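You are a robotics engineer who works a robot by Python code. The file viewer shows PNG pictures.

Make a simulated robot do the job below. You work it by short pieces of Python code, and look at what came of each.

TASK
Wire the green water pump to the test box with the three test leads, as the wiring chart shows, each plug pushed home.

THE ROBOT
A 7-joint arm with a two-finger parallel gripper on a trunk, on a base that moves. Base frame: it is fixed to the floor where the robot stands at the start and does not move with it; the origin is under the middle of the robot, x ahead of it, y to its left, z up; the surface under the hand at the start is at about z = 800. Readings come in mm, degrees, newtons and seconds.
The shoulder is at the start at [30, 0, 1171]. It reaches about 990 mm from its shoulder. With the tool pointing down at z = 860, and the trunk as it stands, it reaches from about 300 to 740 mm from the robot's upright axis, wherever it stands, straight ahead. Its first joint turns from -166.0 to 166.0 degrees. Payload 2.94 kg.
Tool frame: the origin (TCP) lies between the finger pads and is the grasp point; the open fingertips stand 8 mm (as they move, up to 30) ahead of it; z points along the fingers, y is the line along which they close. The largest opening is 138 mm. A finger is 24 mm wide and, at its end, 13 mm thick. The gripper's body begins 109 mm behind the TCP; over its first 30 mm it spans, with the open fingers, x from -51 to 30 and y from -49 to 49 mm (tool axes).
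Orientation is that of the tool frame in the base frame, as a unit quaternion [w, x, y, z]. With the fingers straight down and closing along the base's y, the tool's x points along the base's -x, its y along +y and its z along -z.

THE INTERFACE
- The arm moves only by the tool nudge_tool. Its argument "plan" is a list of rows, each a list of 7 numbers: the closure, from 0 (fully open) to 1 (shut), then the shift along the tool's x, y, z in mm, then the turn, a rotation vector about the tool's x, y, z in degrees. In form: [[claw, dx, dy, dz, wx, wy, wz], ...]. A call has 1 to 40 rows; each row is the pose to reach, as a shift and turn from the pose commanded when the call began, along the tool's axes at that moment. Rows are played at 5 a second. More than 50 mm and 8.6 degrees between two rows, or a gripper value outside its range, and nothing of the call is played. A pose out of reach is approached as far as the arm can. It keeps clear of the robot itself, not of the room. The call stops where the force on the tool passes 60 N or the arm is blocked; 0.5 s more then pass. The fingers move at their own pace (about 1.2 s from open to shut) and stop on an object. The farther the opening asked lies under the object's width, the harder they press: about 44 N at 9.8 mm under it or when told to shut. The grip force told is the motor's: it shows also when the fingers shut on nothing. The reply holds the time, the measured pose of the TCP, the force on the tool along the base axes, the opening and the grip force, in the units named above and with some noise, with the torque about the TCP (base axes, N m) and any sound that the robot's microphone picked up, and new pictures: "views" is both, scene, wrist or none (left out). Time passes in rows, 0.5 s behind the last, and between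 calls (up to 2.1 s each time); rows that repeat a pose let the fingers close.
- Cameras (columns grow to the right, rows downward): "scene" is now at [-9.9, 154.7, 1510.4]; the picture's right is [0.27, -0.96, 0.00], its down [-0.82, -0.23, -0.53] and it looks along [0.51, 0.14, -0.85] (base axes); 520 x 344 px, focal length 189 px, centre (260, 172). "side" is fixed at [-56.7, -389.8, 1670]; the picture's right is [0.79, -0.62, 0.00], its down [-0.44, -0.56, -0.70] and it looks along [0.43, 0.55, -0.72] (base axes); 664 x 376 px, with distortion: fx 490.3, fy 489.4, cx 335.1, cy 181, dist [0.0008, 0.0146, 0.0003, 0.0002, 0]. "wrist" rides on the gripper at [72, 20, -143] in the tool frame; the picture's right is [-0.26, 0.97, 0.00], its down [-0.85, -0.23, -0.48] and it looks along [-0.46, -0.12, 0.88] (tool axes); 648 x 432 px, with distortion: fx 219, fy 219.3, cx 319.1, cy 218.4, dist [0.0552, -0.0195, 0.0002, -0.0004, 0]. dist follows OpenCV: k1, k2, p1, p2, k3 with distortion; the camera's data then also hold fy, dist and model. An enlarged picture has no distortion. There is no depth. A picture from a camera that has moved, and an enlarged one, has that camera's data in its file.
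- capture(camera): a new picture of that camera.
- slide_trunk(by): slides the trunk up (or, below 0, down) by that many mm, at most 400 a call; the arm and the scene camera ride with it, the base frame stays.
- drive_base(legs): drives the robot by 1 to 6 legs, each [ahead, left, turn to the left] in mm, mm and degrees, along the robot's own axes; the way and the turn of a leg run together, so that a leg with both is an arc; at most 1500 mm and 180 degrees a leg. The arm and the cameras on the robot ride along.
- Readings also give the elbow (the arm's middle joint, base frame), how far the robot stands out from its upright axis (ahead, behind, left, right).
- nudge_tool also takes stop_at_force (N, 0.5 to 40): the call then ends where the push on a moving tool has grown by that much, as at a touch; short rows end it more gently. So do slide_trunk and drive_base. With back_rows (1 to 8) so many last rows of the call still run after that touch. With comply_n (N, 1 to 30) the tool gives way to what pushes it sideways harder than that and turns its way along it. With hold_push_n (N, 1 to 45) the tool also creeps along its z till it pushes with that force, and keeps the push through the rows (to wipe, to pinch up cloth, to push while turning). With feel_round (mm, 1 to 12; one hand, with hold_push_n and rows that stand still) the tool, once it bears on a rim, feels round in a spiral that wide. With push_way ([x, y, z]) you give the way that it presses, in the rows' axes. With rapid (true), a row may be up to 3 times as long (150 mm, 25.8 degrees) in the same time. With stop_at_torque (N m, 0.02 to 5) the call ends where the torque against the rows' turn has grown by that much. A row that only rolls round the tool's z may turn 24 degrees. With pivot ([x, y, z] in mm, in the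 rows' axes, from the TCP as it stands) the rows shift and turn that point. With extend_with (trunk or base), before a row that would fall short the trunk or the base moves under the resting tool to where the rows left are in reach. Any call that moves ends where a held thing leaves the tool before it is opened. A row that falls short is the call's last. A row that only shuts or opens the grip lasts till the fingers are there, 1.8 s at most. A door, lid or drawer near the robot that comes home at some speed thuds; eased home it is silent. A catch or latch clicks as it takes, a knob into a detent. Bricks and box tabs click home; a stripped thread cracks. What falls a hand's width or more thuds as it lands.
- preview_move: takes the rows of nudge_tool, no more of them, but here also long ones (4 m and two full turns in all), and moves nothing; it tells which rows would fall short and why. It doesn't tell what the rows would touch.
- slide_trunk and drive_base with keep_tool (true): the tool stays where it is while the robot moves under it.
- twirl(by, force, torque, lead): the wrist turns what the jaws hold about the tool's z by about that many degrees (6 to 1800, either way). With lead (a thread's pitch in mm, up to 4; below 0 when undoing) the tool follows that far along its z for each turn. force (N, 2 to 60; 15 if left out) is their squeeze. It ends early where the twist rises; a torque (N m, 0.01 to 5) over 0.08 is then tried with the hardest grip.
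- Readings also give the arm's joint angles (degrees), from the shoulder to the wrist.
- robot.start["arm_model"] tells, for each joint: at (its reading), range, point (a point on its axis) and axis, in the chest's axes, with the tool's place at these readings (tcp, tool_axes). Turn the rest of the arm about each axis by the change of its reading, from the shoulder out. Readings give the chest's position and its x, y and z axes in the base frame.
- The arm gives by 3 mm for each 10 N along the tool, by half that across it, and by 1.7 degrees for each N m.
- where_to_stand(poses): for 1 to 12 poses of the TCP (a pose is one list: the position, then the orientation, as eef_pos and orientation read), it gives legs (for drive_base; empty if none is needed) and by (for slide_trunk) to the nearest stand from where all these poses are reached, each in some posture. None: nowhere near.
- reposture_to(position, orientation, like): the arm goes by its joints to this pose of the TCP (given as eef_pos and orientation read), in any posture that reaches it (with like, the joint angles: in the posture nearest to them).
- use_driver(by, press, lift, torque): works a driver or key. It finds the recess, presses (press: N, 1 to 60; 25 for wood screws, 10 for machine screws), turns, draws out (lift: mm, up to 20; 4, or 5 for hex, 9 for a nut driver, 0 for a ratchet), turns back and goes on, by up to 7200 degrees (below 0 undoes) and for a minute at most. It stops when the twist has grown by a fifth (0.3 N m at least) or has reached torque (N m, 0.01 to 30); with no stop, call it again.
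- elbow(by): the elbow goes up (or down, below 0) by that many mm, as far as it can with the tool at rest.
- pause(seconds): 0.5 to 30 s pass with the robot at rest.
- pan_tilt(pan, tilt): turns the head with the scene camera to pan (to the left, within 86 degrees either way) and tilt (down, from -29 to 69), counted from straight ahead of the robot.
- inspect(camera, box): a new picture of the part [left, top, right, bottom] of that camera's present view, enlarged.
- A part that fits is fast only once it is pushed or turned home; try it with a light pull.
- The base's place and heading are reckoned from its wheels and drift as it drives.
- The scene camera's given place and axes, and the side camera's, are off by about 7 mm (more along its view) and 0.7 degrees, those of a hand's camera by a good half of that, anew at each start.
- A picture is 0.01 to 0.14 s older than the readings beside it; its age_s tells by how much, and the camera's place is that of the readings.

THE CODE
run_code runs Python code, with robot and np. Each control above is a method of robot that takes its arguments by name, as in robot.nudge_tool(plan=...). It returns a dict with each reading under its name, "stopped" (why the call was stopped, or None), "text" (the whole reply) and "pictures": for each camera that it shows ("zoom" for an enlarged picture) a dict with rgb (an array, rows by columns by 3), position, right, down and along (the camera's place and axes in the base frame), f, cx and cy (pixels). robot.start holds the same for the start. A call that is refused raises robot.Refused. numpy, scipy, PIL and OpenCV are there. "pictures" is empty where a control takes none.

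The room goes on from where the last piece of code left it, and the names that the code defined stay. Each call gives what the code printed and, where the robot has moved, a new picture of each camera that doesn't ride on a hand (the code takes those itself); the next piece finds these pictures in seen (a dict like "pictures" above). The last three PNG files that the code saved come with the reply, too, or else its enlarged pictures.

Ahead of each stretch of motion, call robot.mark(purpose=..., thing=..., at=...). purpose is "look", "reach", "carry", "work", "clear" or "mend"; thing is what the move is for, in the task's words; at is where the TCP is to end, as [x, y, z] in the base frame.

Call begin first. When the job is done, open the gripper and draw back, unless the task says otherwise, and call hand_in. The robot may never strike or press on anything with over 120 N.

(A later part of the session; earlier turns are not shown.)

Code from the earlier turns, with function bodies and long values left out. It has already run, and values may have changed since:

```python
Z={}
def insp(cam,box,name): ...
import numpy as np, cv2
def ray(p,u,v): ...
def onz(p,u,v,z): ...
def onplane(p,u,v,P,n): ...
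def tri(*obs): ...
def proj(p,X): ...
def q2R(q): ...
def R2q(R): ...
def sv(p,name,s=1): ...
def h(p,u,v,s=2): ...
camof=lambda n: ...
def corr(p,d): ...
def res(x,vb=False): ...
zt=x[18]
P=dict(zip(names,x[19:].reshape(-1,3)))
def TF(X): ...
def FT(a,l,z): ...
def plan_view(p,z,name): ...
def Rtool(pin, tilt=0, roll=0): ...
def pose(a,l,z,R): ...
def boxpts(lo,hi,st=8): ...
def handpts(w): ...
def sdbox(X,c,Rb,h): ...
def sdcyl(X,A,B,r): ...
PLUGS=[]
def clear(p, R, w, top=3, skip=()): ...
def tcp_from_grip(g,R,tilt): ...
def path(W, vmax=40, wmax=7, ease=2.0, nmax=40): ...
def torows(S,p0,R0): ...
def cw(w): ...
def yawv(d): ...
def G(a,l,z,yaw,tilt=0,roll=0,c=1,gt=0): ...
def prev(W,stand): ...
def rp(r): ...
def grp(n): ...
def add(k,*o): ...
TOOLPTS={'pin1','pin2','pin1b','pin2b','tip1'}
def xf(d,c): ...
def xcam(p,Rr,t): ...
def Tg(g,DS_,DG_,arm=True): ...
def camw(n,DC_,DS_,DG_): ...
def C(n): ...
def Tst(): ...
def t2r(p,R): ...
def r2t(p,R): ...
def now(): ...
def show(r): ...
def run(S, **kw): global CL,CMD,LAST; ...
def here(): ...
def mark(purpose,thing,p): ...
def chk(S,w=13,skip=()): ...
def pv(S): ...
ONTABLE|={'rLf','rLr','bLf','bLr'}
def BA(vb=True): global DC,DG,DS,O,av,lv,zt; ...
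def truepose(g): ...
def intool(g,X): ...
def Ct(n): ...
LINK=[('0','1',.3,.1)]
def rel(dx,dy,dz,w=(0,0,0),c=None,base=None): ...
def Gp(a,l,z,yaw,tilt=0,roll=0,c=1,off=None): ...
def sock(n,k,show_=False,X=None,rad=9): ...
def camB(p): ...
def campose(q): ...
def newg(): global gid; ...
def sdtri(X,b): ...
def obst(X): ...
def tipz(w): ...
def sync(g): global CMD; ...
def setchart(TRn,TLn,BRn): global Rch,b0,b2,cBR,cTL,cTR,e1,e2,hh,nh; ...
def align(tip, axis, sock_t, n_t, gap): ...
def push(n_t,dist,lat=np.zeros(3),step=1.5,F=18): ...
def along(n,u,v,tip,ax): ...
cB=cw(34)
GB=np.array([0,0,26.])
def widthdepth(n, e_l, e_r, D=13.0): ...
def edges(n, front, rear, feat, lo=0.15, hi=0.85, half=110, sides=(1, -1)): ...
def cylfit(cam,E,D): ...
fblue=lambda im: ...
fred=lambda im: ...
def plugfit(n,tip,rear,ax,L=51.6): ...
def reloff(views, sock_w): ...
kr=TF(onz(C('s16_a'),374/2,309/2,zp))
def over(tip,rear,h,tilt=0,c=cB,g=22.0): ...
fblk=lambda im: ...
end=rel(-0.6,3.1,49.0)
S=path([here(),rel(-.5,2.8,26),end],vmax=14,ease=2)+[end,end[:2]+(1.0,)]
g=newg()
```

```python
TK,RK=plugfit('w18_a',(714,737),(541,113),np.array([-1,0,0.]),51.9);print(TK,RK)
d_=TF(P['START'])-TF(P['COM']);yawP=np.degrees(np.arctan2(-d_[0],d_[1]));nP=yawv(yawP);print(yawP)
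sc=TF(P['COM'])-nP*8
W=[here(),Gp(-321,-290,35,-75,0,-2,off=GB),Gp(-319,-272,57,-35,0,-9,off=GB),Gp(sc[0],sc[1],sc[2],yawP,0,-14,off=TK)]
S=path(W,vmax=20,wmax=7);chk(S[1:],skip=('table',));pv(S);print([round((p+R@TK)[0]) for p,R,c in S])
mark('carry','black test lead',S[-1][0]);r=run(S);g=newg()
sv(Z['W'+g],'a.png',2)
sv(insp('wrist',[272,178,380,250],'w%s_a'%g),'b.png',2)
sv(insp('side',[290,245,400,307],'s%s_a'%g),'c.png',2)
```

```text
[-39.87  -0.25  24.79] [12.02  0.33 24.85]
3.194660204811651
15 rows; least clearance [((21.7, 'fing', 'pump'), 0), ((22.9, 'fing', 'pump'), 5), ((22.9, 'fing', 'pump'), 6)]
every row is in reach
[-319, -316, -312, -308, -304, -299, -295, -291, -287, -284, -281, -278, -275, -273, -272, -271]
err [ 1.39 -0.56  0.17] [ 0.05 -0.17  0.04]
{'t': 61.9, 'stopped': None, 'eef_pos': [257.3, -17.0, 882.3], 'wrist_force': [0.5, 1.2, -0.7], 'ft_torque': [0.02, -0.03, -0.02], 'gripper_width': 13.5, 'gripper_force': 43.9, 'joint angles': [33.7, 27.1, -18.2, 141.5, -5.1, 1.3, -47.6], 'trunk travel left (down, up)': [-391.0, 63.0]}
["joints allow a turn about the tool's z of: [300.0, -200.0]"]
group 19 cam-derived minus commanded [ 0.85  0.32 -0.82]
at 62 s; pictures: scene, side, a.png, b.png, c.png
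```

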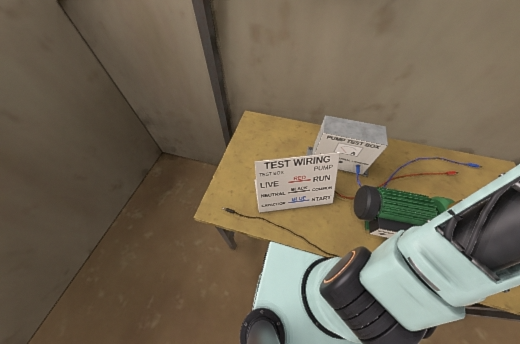

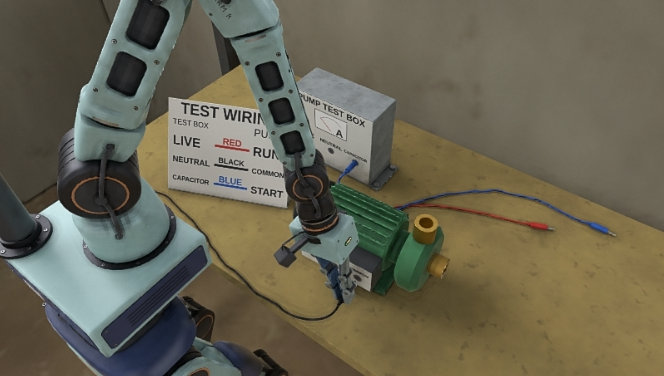

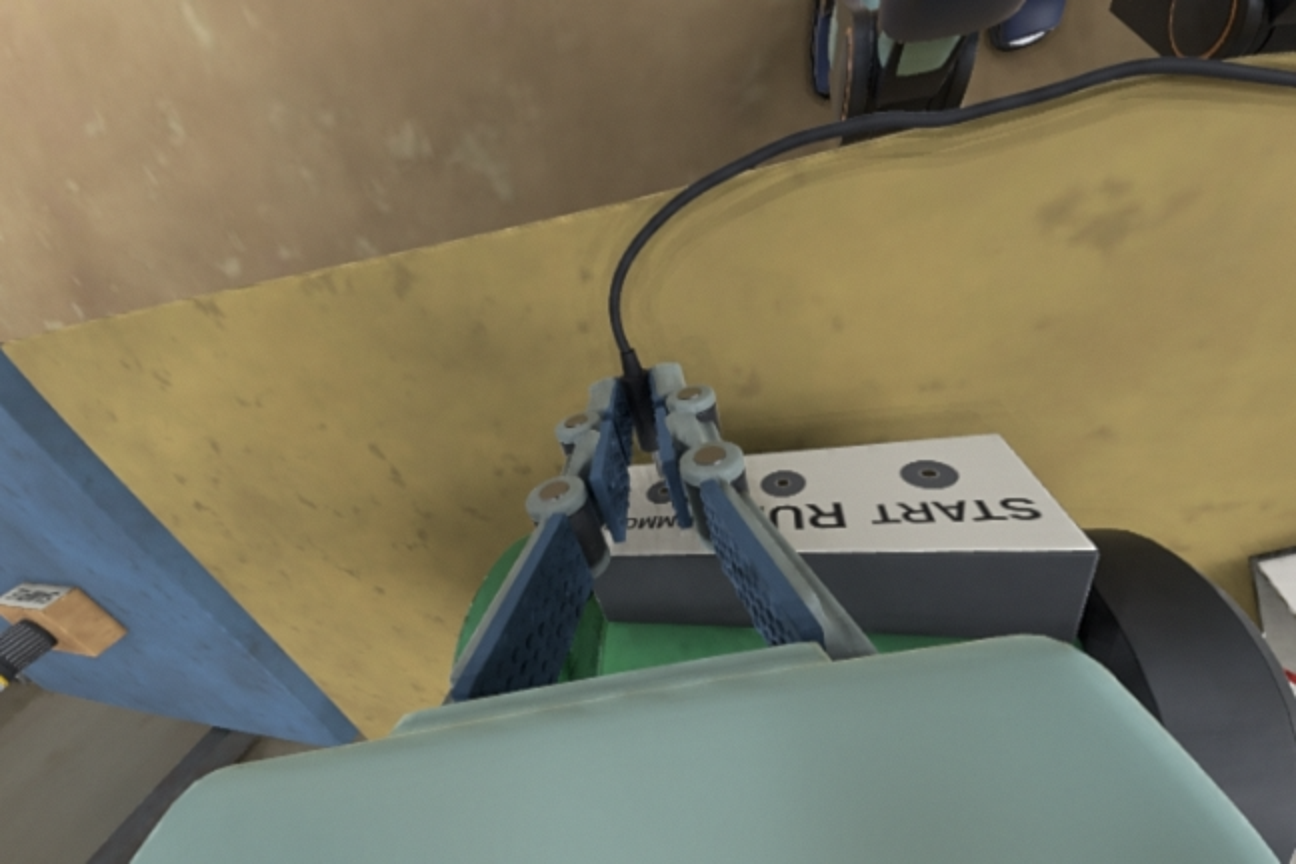

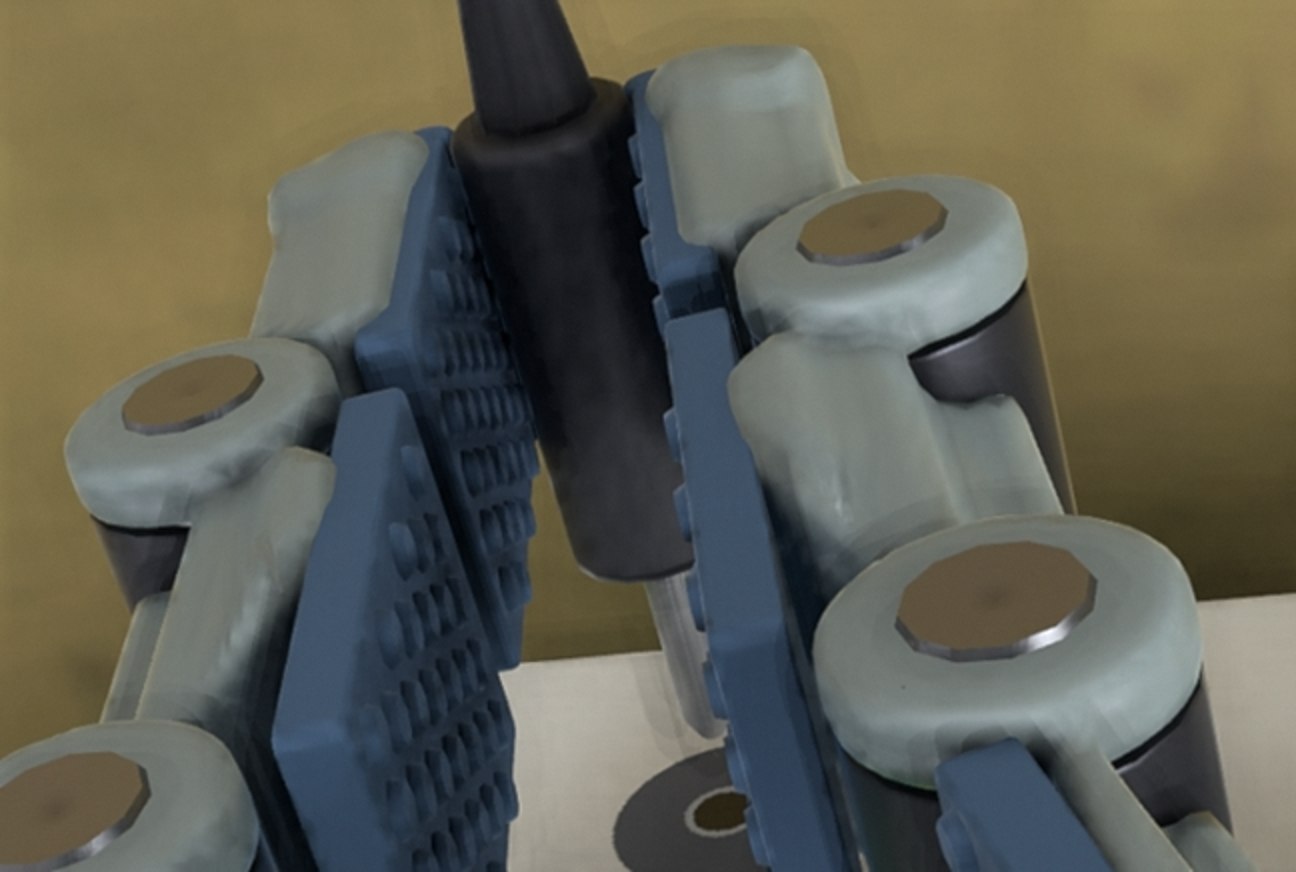

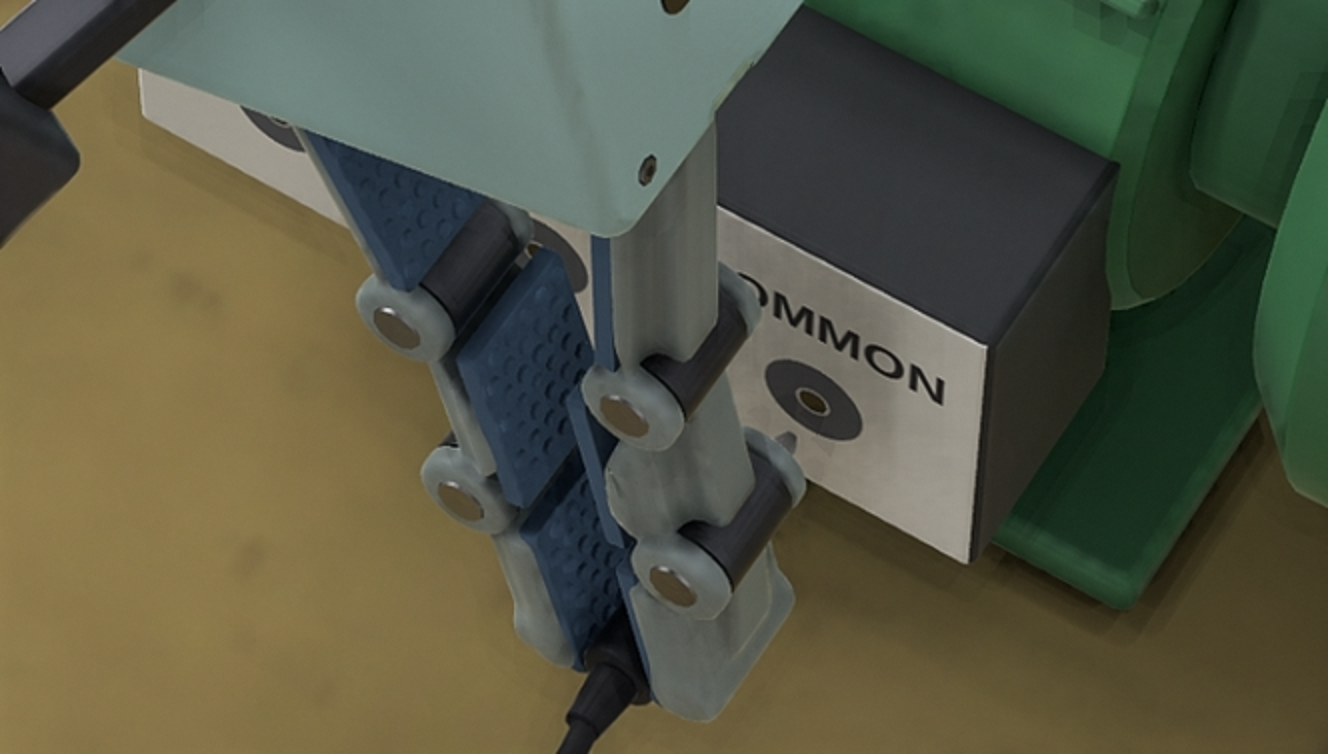

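```python
insp('wrist',[370,200,555,323],'w19_b')
for k in('RUN','START'): add(k,sock('w19_b',k,rad=11))
add('COM',('w19_a',722,812,2),('s19_a',814,401,2));add('pTR',('s19_a',989,346,2));add('pBR',('s19_a',970,563,2))
add('tipK',('w19_a',714,735,2),('s19_a',794,433,2),('s18_a',650,485,2),('w18_a',714,737,2));P['tipK']=TK.copy();TOOLPTS.add('tipK')
for k,a in(('q1',(459,499)),('q1b',(396,329)),('q2',(672,586)),('q2b',(623,416))): add(k,('s19_a',)+a+(2,))
LINK.append(('17','18',1.2,.15))
BA()
d_=TF(P['START'])-TF(P['COM']);yawP=np.degrees(np.arctan2(-d_[0],d_[1]));nP=yawv(yawP);print(yawP)
print(P['tipK'],intool('19',P['COM']),reloff([('w19_a',(714,735),(722,812)),('s19_a',(794,433),(814,401))],P['COM']))
axK=np.array([-1,-.007,0.])
sync('19');tg=align(P['tipK'],axK,TF(P['COM']),nP,2.2)
```

```text
RUN w19_b pred [ 84.61 149.35] found 82.9 149.5 axes mm [11.34 19.83] 1.0
START w19_b pred [338.   132.09] found 337.2 132.2 axes mm [12.33 25.58] 1.0
boxBR c_box [-1.25  0.01]
boxBR w1_a [-1.37  0.24]
pTR s_pump [-0.93 -0.85]
tabBR c_hand [1.14 1.86]
tabBR W0 [1.15 0.65]
cost 35.4 zt 799.4 {'scene': array([-6.08, -4.22, -2.07,  0.61, -0.11, -0.22]), 'side': array([ 0.77,  1.66, -0.34, -0.11,  0.1 ,  0.38]), 'wrist': array([-1.57,  0.04,  0.67, -0.17,  0.02, -0.09])} {1: array([-0.42,  2.97,  0.17,  0.02, -0.01, -0.61])} yaw 15.54157878097363
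13 [ 0.25 -0.38 -0.36 -0.12 -0.03  0.05]
16 [0. 0. 0. 0. 0. 0.]
17 [-0.47  0.05  0.79 -0.02  0.04  0.04]
18 [-0.2  -0.18  0.63 -0.02  0.03  0.03]
19 [ 0.51  0.51 -0.86  0.03 -0.07  0.1 ]
3.154063228337492
[-40.64  -0.35  25.92] [-46.1   -1.11  23.49] [-5.61 -0.01 -2.26]
turn [-0.02  0.31  0.25] tip-socket now [-5.45 -0.15 -2.56]
at 62 s; pictures: 163_zoom.png
```

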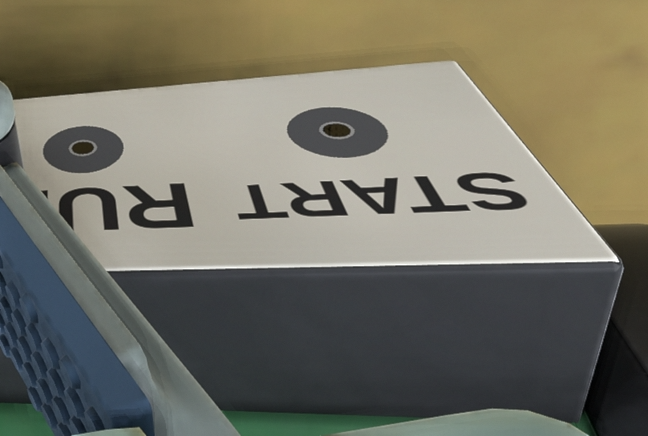

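```python
S=path([here(),tg],vmax=3,ease=1)+[tg]
mark('work','black test lead',tg[0]+nP*20);r=run(S);g=newg()
sv(insp('wrist',[272,178,380,250],'w%s_a'%g),'a.png',2)
sv(insp('side',[290,245,400,307],'s%s_a'%g),'b.png',2)
```

```text
err [-0.36 -1.4   1.97] [-0.16  0.2   0.09]
{'t': 62.7, 'stopped': None, 'eef_pos': [260.2, -16.2, 885.2], 'wrist_force': [0.1, 0.0, 0.1], 'ft_torque': [-0.01, -0.05, -0.04], 'gripper_width': 12.9, 'gripper_force': 43.9, 'joint angles': [32.1, 26.7, -19.2, 140.9, -5.1, 2.6, -47.4], 'trunk travel left (down, up)': [-391.0, 63.0]}
["joints allow a turn about the tool's z of: [300.0, -190.0]"]
group 20 cam-derived minus commanded [-0.54 -1.23  2.22]
at 63 s; pictures: scene, side, a.png, b.png
```

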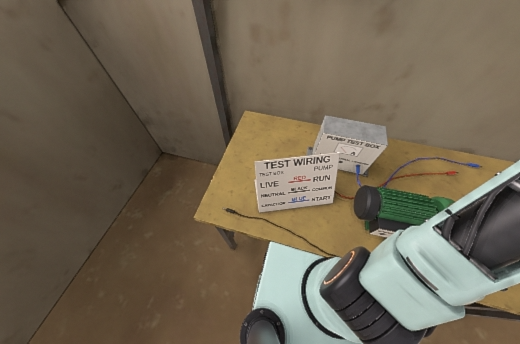

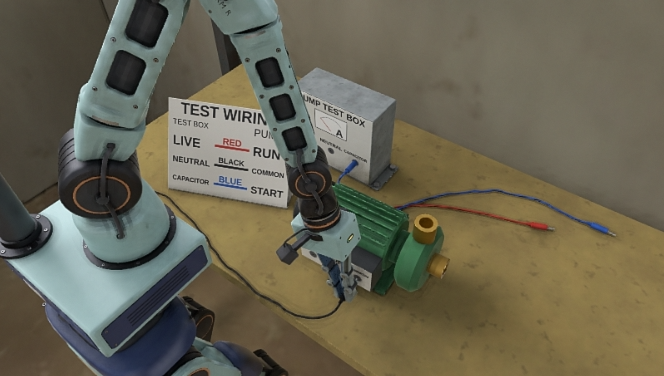

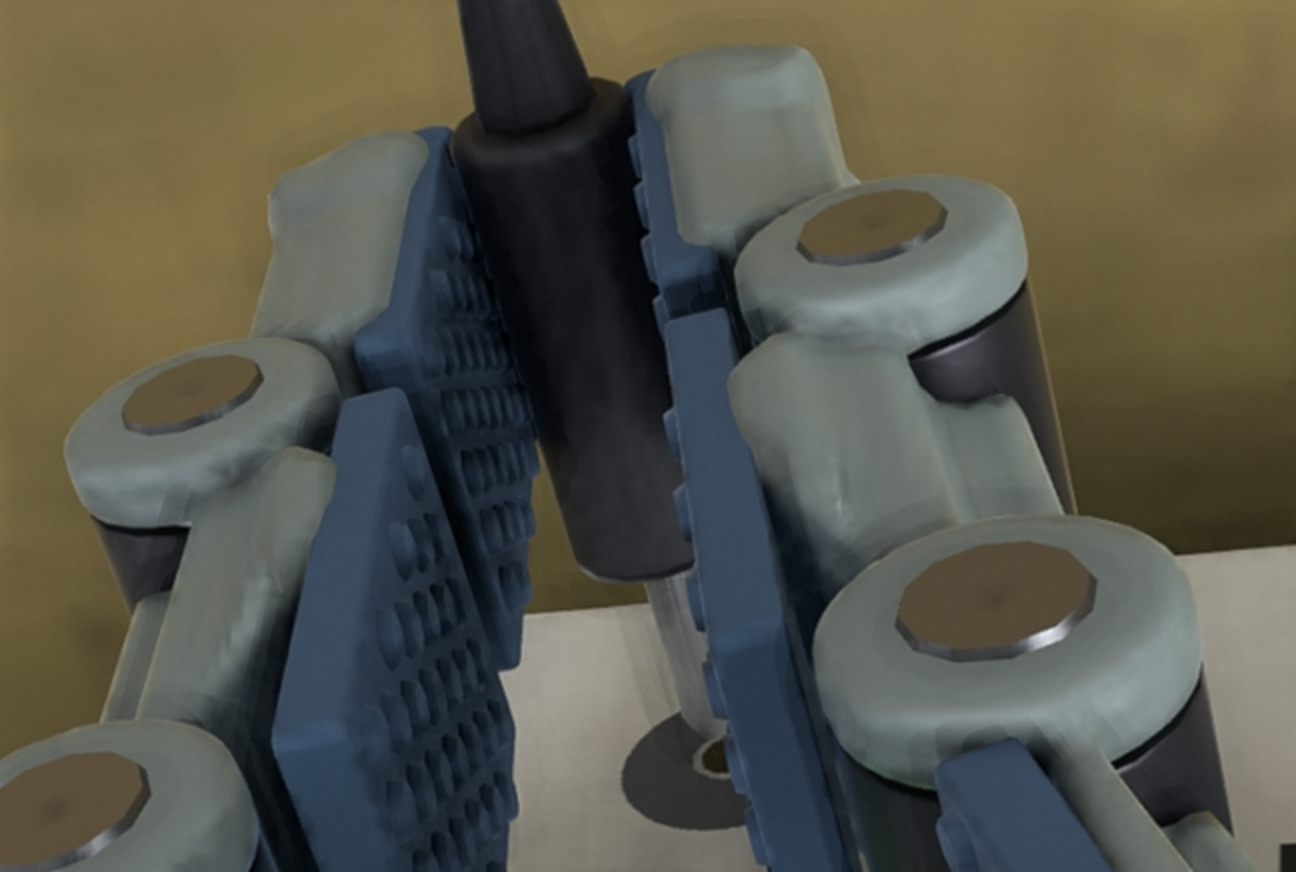

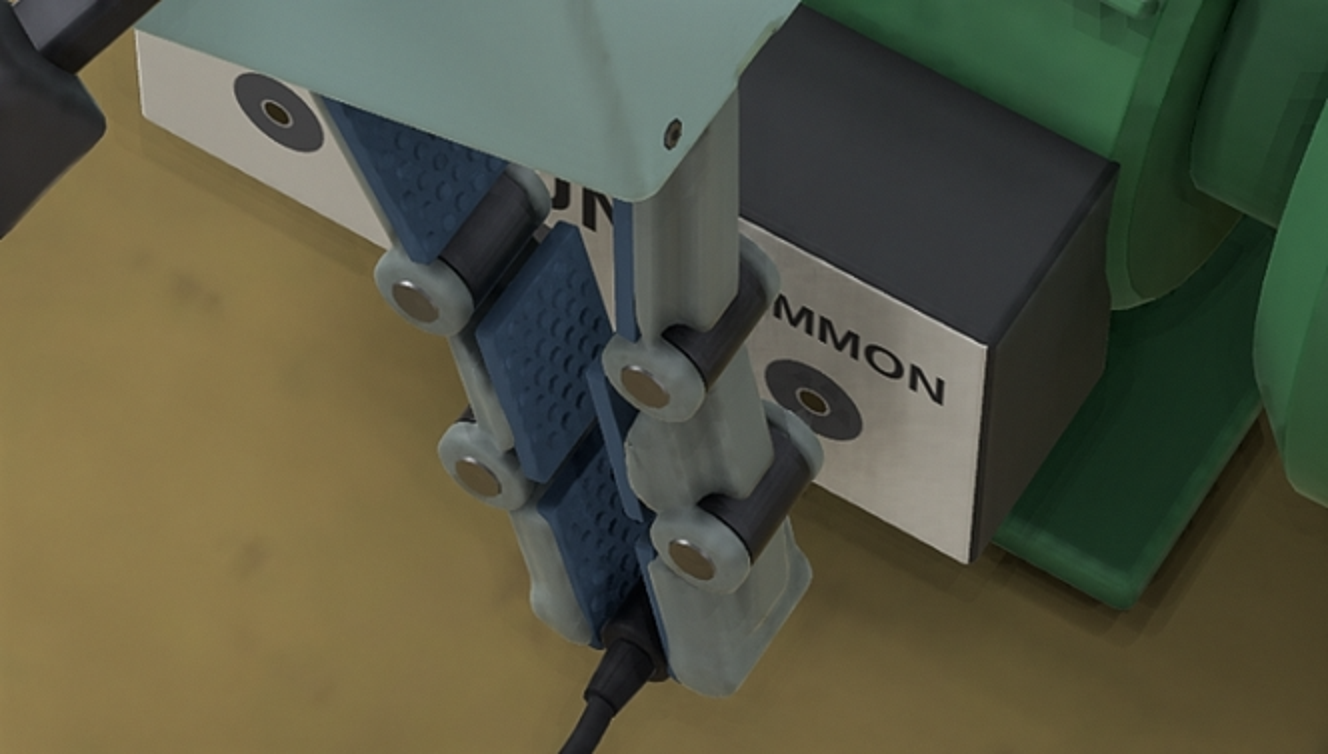

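```python
e=reloff([('w20_a',(714,735),(729,757)),('s20_a',(811,407),(814,401))],P['COM']);print(e)
lat=-(e-nP*(e@nP));print(lat)
r=push(nP,-(e@nP)+26.5,lat=lat,step=2.0,F=21)
g=newg()
sv(insp('wrist',[272,178,380,250],'w%s_a'%g),'a.png',2)
sv(insp('side',[290,245,400,307],'s%s_a'%g),'b.png',2)
```

```text
[-2.03 -0.61  0.59]
[-0.03  0.5  -0.59]
err [-4.75 -3.21  2.87] [-0.25  0.71 -0.42]
{'t': 66.3, 'stopped': None, 'eef_pos': [282.6, -8.1, 885.5], 'wrist_force': [-12.0, -6.3, 2.7], 'ft_torque': [-0.12, 0.15, -0.1], 'gripper_width': 12.9, 'gripper_force': 43.9, 'joint angles': [27.1, 28.3, -20.7, 138.1, -3.6, 5.4, -44.6], 'trunk travel left (down, up)': [-391.0, 63.0]}
['mean force: [-11.98, -6.08, 2.37]', "joints allow a turn about the tool's z of: [290.0, -190.0]", 'heard: snap']
moved [23.75  1.8   0.3 ] force [-13.17  -2.65   2.37]
group 21 cam-derived minus commanded [-7.4  -3.51  1.61]
at 66 s; pictures: scene, side, a.png, b.png
```

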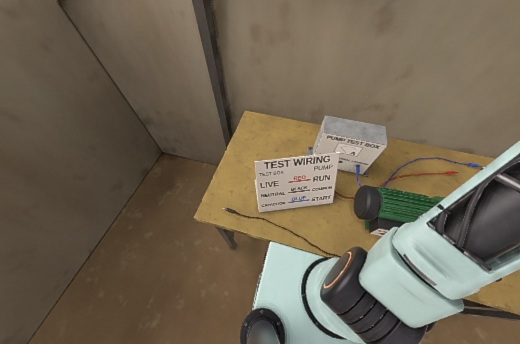

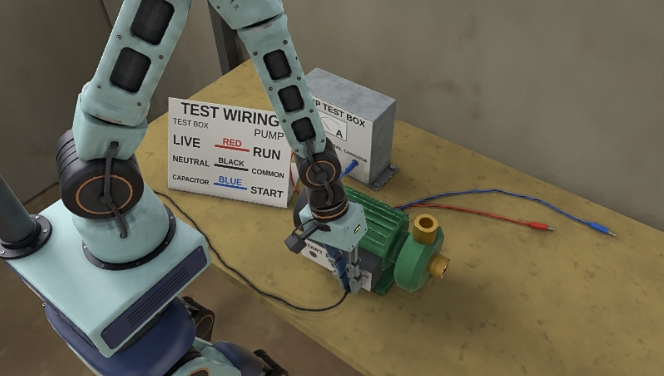

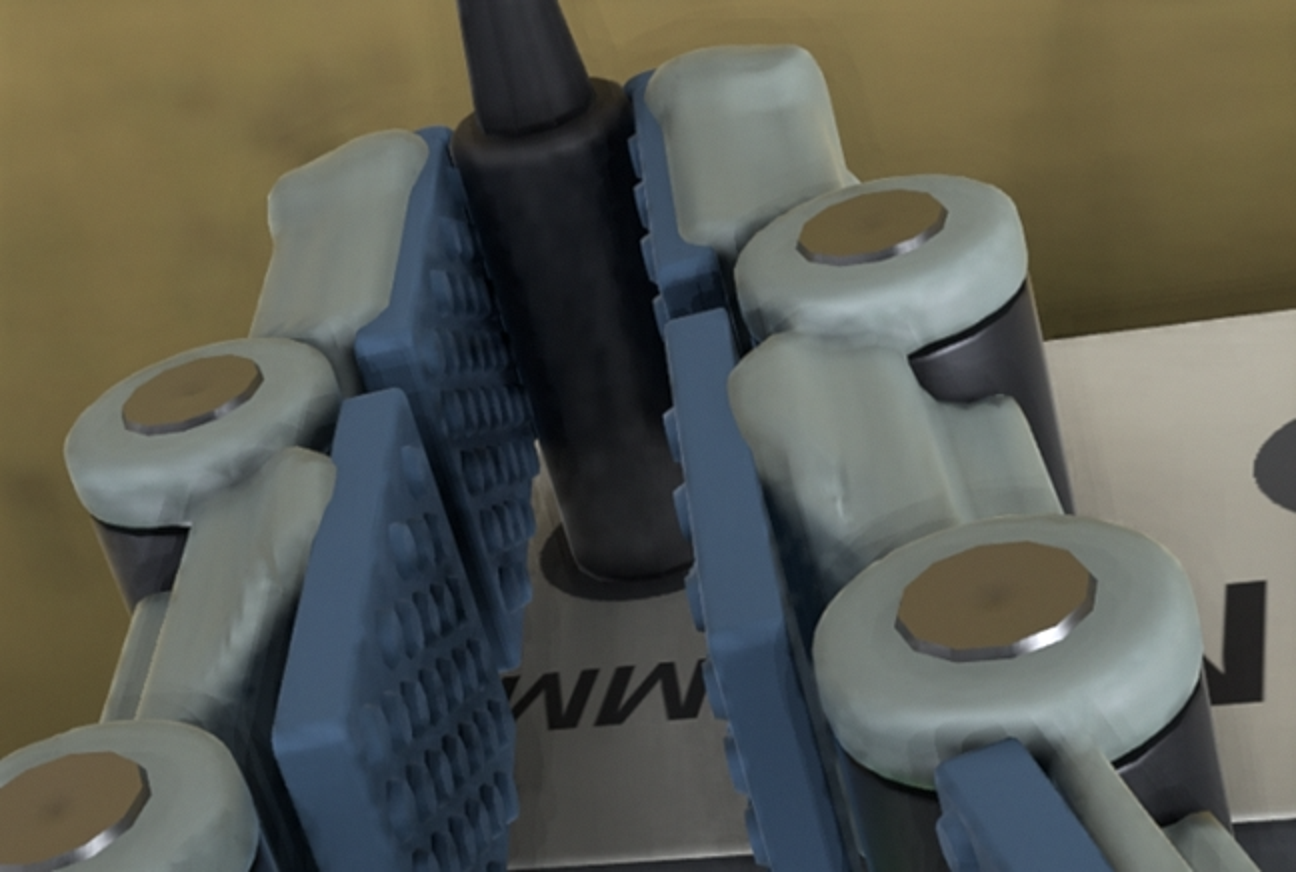

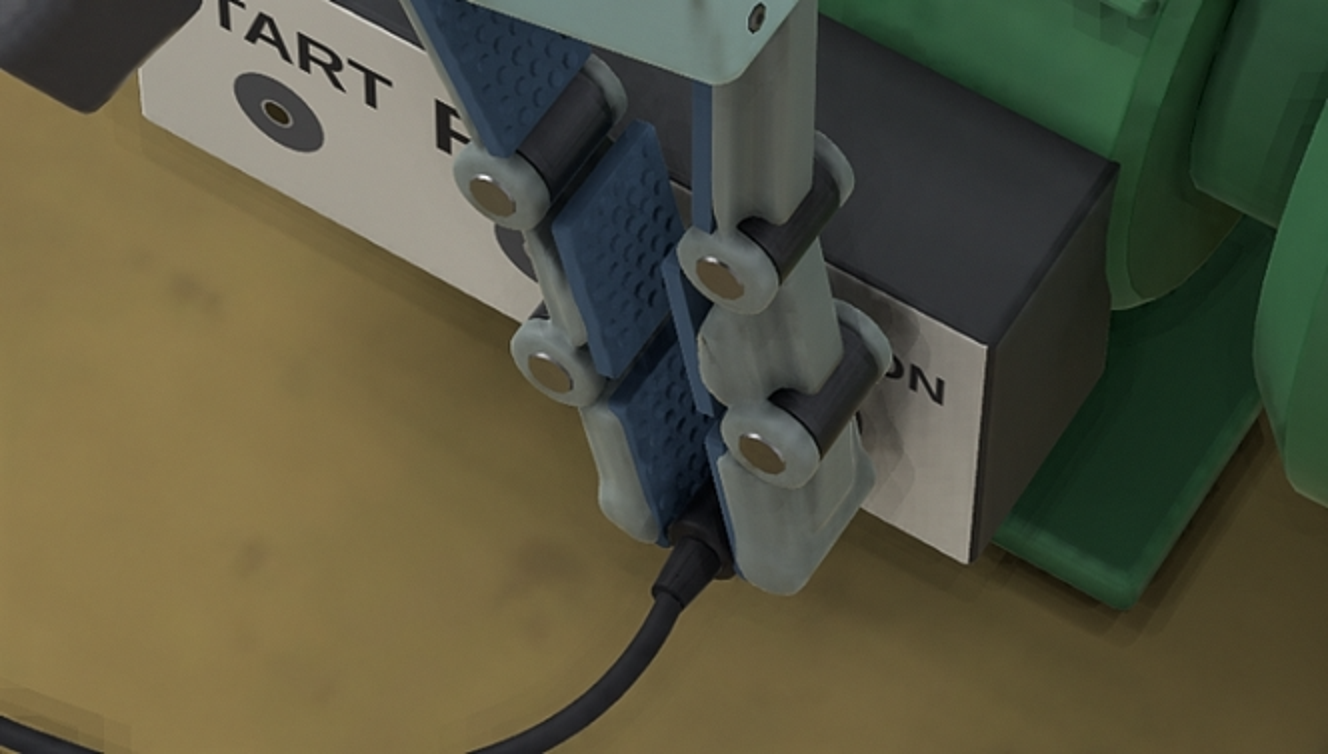

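```python
r=push(nP,-10.7,step=2.5,F=None);g=newg()
sv(insp('wrist',[272,178,380,250],'w%s_a'%g),'a.png',1)
sv(insp('scene',[210,195,260,228],'c%s_a'%g),'b.png',2)
```

```text
err [ 5.05 -0.18  2.37] [-0.25 -0.02  0.36]
{'t': 67.8, 'stopped': None, 'eef_pos': [282.3, -8.6, 885.0], 'wrist_force': [4.0, 1.6, -2.1], 'ft_torque': [0.04, -0.04, -0.04], 'gripper_width': 12.9, 'gripper_force': 43.9, 'joint angles': [29.1, 27.8, -19.4, 138.9, -4.1, 3.8, -45.5], 'trunk travel left (down, up)': [-391.0, 63.0]}
['mean force: [3.79, 1.11, -1.3]', "joints allow a turn about the tool's z of: [300.0, -190.0]"]
moved [-0.42 -0.4  -0.5 ] force [ 3.95  0.05 -1.3 ]
group 22 cam-derived minus commanded [4.39 0.16 1.97]
at 68 s; pictures: scene, side, a.png, b.png
```

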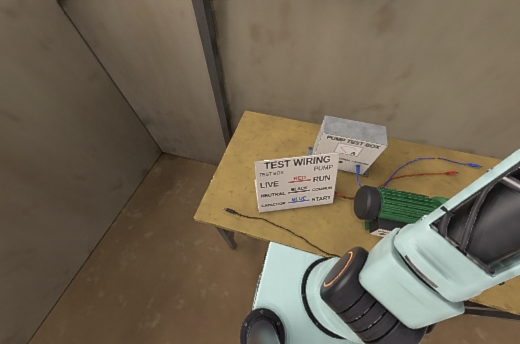

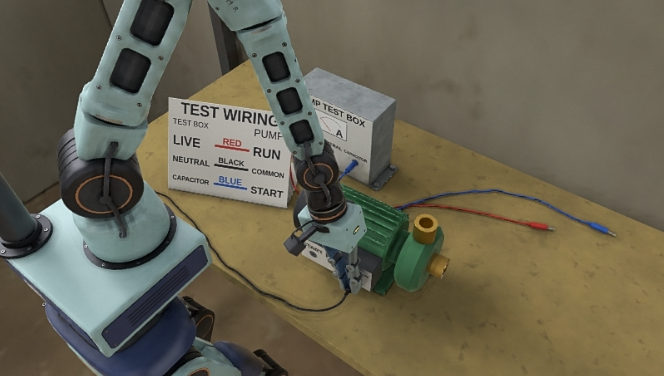

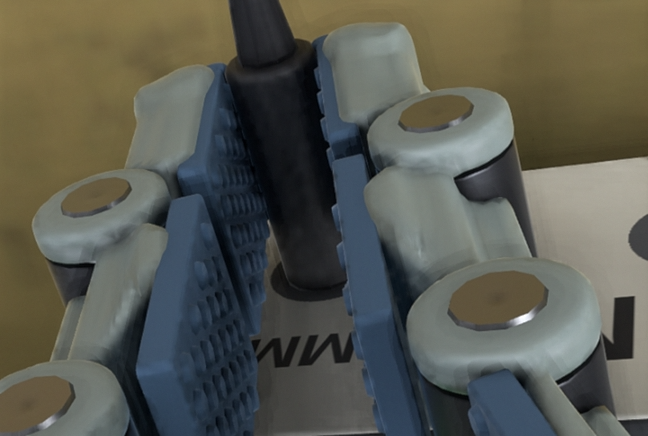

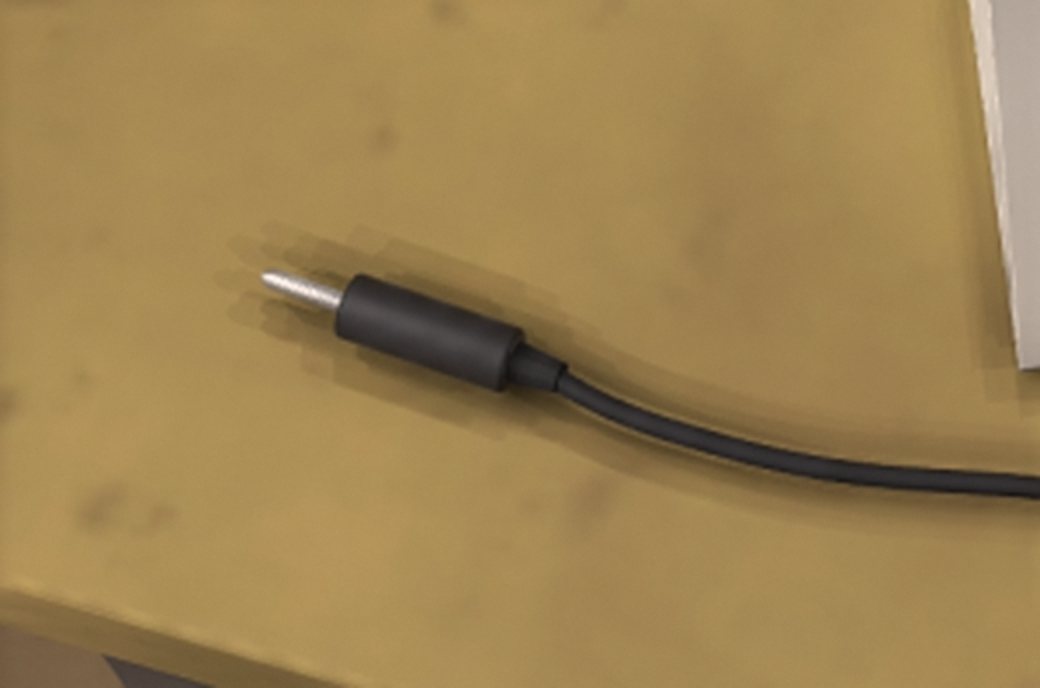

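```python
zp=zt+6.4
lt=TF(onz(C('c22_a'),262/2,276/2,zp));lr=TF(onz(C('c22_a'),512/2,359/2,zp));print('black L',lt,lr,np.linalg.norm(lt-lr))
PLUGS[:]=[([-44,71.8,59.3],[0,71.8,59.3],6.5),([-44,-71.8,59.3],[0,-71.8,59.3],6.5)]
h0=here();p1=(h0[0]+nP*3,h0[1],cB)
W=[p1,rel(0,0,-60,base=p1),Gp(-235,-170,200,12,0,-6,c=cB),Gp(-165,20,245,35,2,0,c=cB),Gp(-200,240,245,62,6,0,c=cB),Gp(-295,375,150,82,10,0,c=cB),over(lt,lr,52,12)]
S=[(p1[0],p1[1],1.0),p1,p1]+path(W,vmax=38,wmax=7.5);chk(S[3:],34);pv(S)
```

```text
black L [-312.39  422.3     6.4 ] [-315.1   370.81    6.4 ] 51.561349446590384
26 rows; least clearance [((10.1, 'fing', 'pump'), 0), ((12.3, 'fing', 'pump'), 1), ((24.7, 'fing', 'pump'), 2)]
every row is in reach
at 68 s; pictures: scene, side
```

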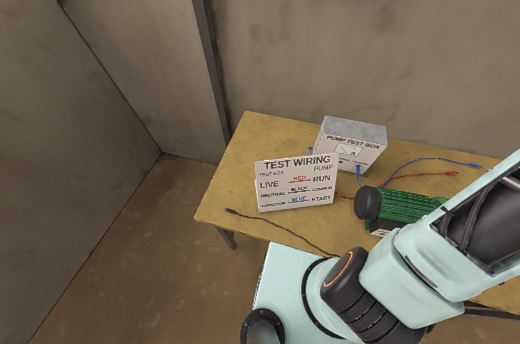

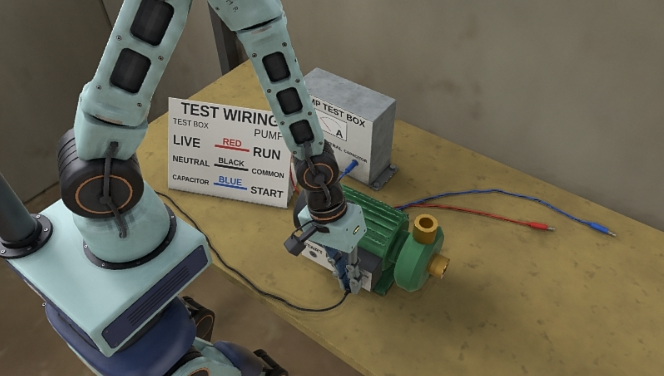

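```python
print([clear(p,R,34,1)[0] for p,R,c in S[6:]])
mark('clear','black test lead',W[1][0]);r=run(S[:7])
S2=path([here()]+W[2:],vmax=38,wmax=7.5);chk(S2,34)
mark('reach','black test lead',W[-1][0]);r=run(S2)
g=newg()
sv(Z['W'+g],'a.png',2)
sv(insp('wrist',[262,155,382,235],'w%s_a'%g),'b.png',2)
```

```text
[(53.0, 'fing', 'pump'), (59.4, 'fing', 'pump'), (67.4, 'fing', 'pump'), (75.0, 'fing', 'pump'), (83.0, 'fing', 'pump'), (91.7, 'fing', 'pump'), (98.4, 'fing', 'pump'), (96.8, 'fing', 'chart'), (79.5, 'fing', 'chart'), (68.4, 'fing', 'chart'), (59.9, 'fing', 'chart'), (53.9, 'fing', 'chart'), (50.1, 'fing', 'chart'), (47.1, 'fing', 'brace'), (35.6, 'fing', 'brace'), (32.5, 'fing', 'chart'), (31.0, 'fing', 'chart'), (44.1, 'fing', 'chart'), (57.6, 'fing', 'chart'), (64.1, 'fing', 'chart'), (66.0, 'fing', 'chart'), (56.1, 'fing', 'table'), (46.7, 'fing', 'table')]
err [-1.87 -1.64  0.49] [-0.27  0.31 -0.04]
{'t': 70.0, 'stopped': None, 'eef_pos': [282.0, 33.2, 985.0], 'wrist_force': [0.0, 0.7, -1.0], 'ft_torque': [0.03, -0.01, 0.0], 'gripper_width': 33.5, 'gripper_force': 0.0, 'joint angles': [12.6, 8.6, -30.3, 138.7, -8.1, 25.8, -41.3], 'trunk travel left (down, up)': [-391.0, 63.0]}
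["joints allow a turn about the tool's z of: [280.0, -140.0]"]
23 rows; least clearance [((31.0, 'fing', 'chart'), 16), ((32.5, 'fing', 'chart'), 15), ((35.6, 'fing', 'brace'), 14)]
err [ 1.17 -0.41  1.98] [-0.23  0.08 -0.24]
{'t': 75.1, 'stopped': None, 'eef_pos': [78.5, 587.0, 878.5], 'wrist_force': [-0.1, -0.2, -0.3], 'ft_torque': [0.03, 0.04, 0.03], 'gripper_width': 33.5, 'gripper_force': 0.0, 'joint angles': [-43.1, 29.3, 14.5, 135.3, -6.4, 6.2, -25.5], 'trunk travel left (down, up)': [-391.0, 63.0]}
["joints allow a turn about the tool's z of: [270.0, -210.0]"]
group 23 cam-derived minus commanded [ 1.54 -0.72  0.75]
at 75 s; pictures: scene, side, a.png, b.png
```

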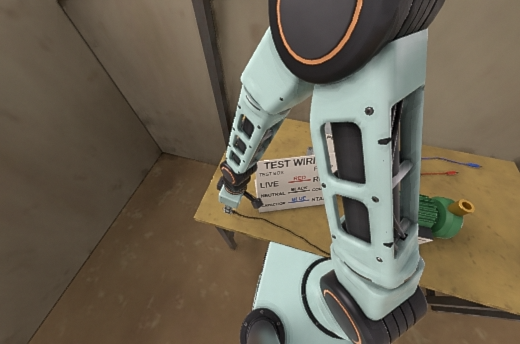

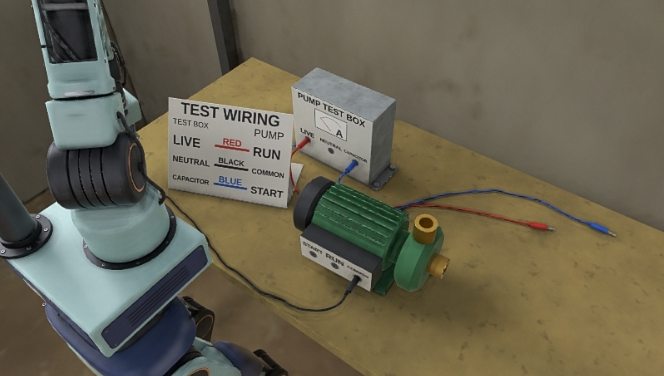

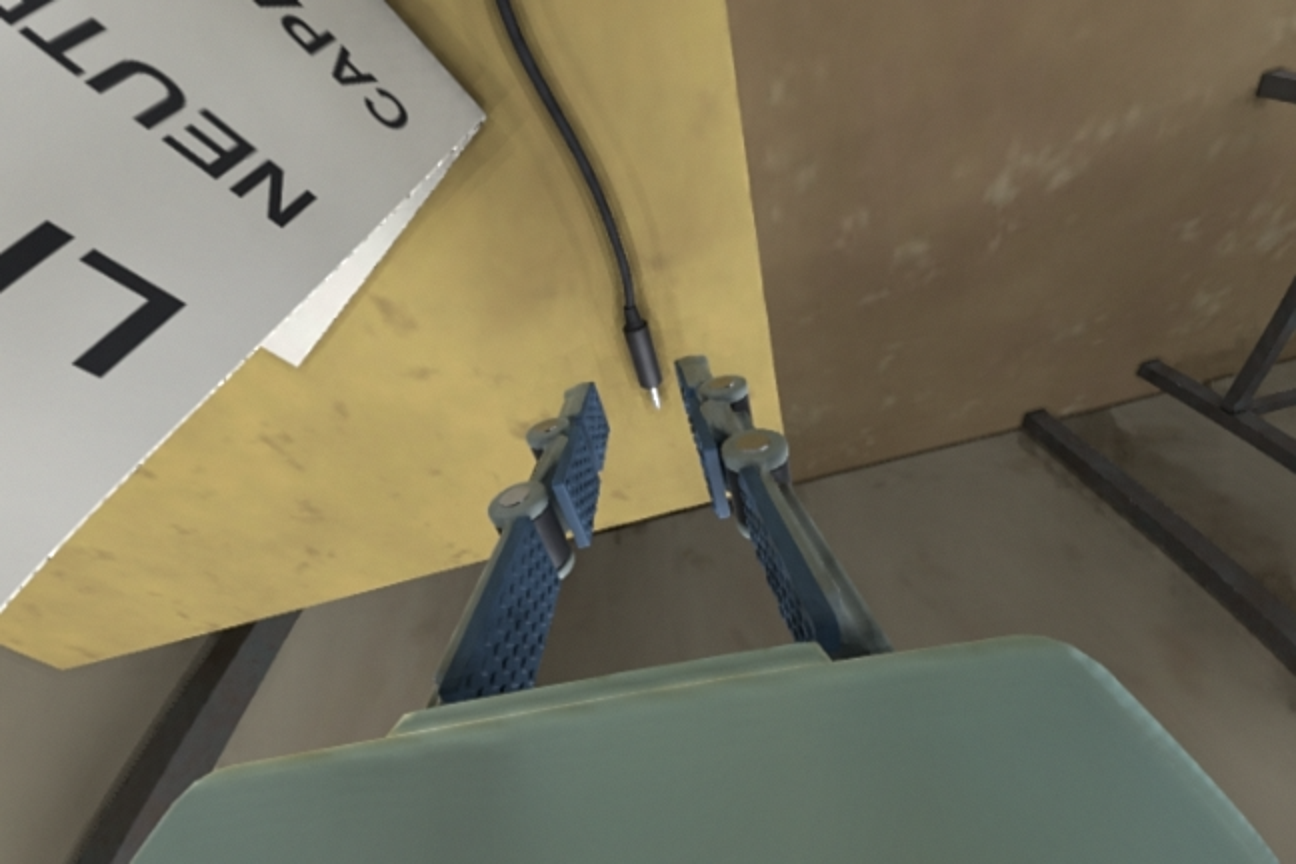

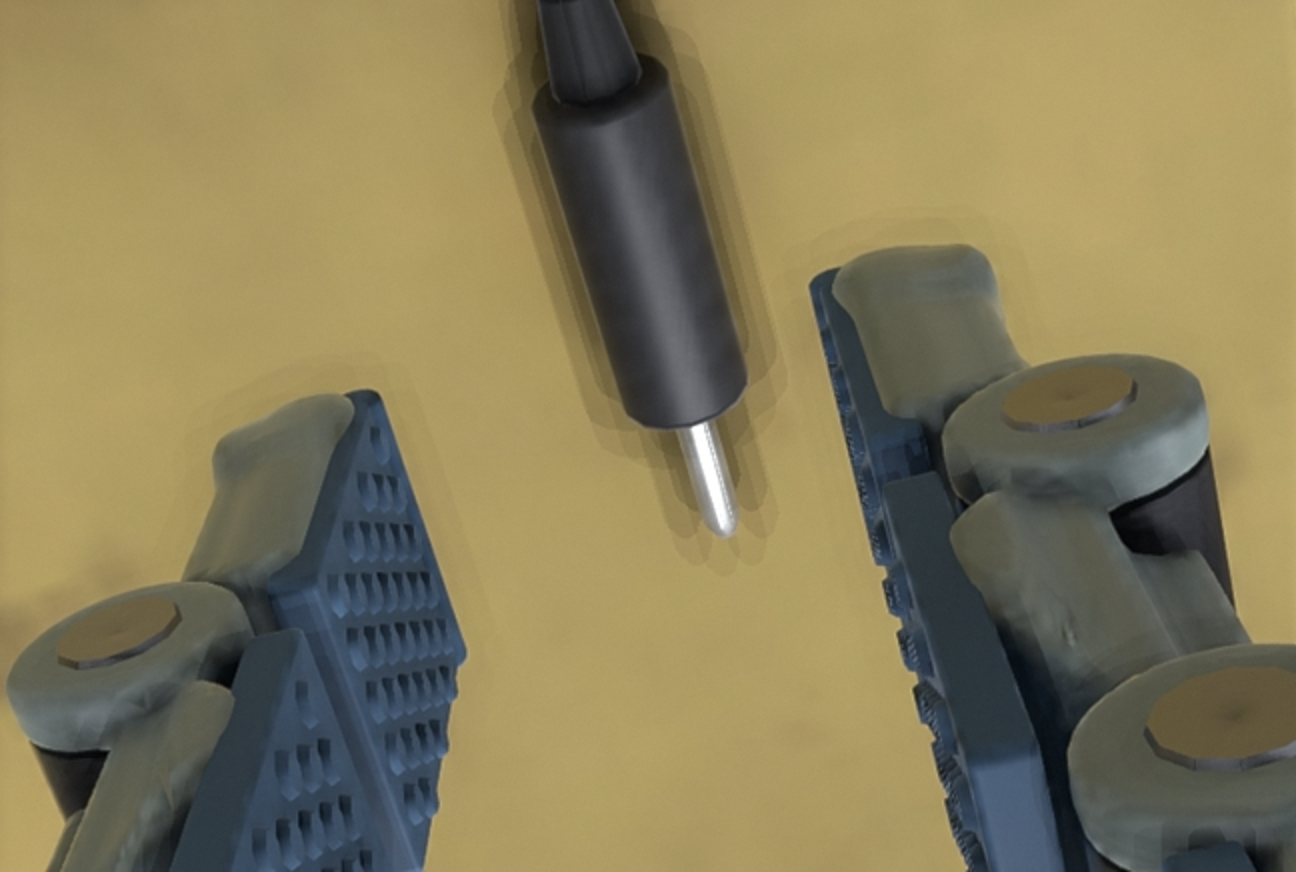

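```python
ax12=np.array([-np.cos(np.radians(12)),0,np.sin(np.radians(12))])
def locate(g,n,tip,rear,ax):
    a=plugfit(n,tip,rear,ax,51.8);b=[intool(g,onz(C(n),q[0]/2-.25,q[1]/2-.25,zt+6.5)) for q in(tip,rear)]
    print('by length',a,'by table',b,np.linalg.norm(b[0]-b[1]));return (a[0]+b[0])/2,(a[1]+b[1])/2
tp,rr=locate('23','w23_a',(728,537),(600,88),ax12)
d=(tp-rr)/np.linalg.norm(tp-rr);gp=tp-d*(18.3+22.5);print(gp,d)
```

```text
by length (array([-30.85,   2.29,  79.36]), array([19.82,  2.58, 68.61])) by table [array([-31.04,   2.26,  79.77]), array([19.7 ,  2.54, 69.11])] 51.846571246368185
[ 8.98  2.5  71.14] [-0.98 -0.01  0.21]
at 75 s; pictures: none, as the robot has not moved
```

```python
sync('23')
end=rel(gp[0],gp[1],gp[2]-25.6,(0,0,.3))
S=path([here(),rel(gp[0]*.6,gp[1]*.9,25,(0,0,.3)),end],vmax=14,ease=2)+[end,end[:2]+(1.0,)]
r=run(S);g=newg()
sv(insp('wrist',[272,178,380,250],'w%s_a'%g),'a.png',2)
sv(insp('scene',[210,190,260,223],'c%s_a'%g),'b.png',2)
```

```text
err [-0.87  0.15  0.93] [-0.05 -0.12  0.28]
{'t': 77.3, 'stopped': None, 'eef_pos': [75.3, 586.8, 831.8], 'wrist_force': [-0.6, -0.5, -0.2], 'ft_torque': [0.03, -0.03, -0.03], 'gripper_width': 12.7, 'gripper_force': 40.0, 'joint angles': [-47.2, 37.3, 10.4, 134.0, -7.0, -0.9, -25.0], 'trunk travel left (down, up)': [-391.0, 63.0]}
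['mean force: [0.02, 0.13, -0.22]', "joints allow a turn about the tool's z of: [300.0, -230.0]"]
group 24 cam-derived minus commanded [ 0.45 -0.18  0.52]
at 77 s; pictures: scene, side, a.png, b.png
```

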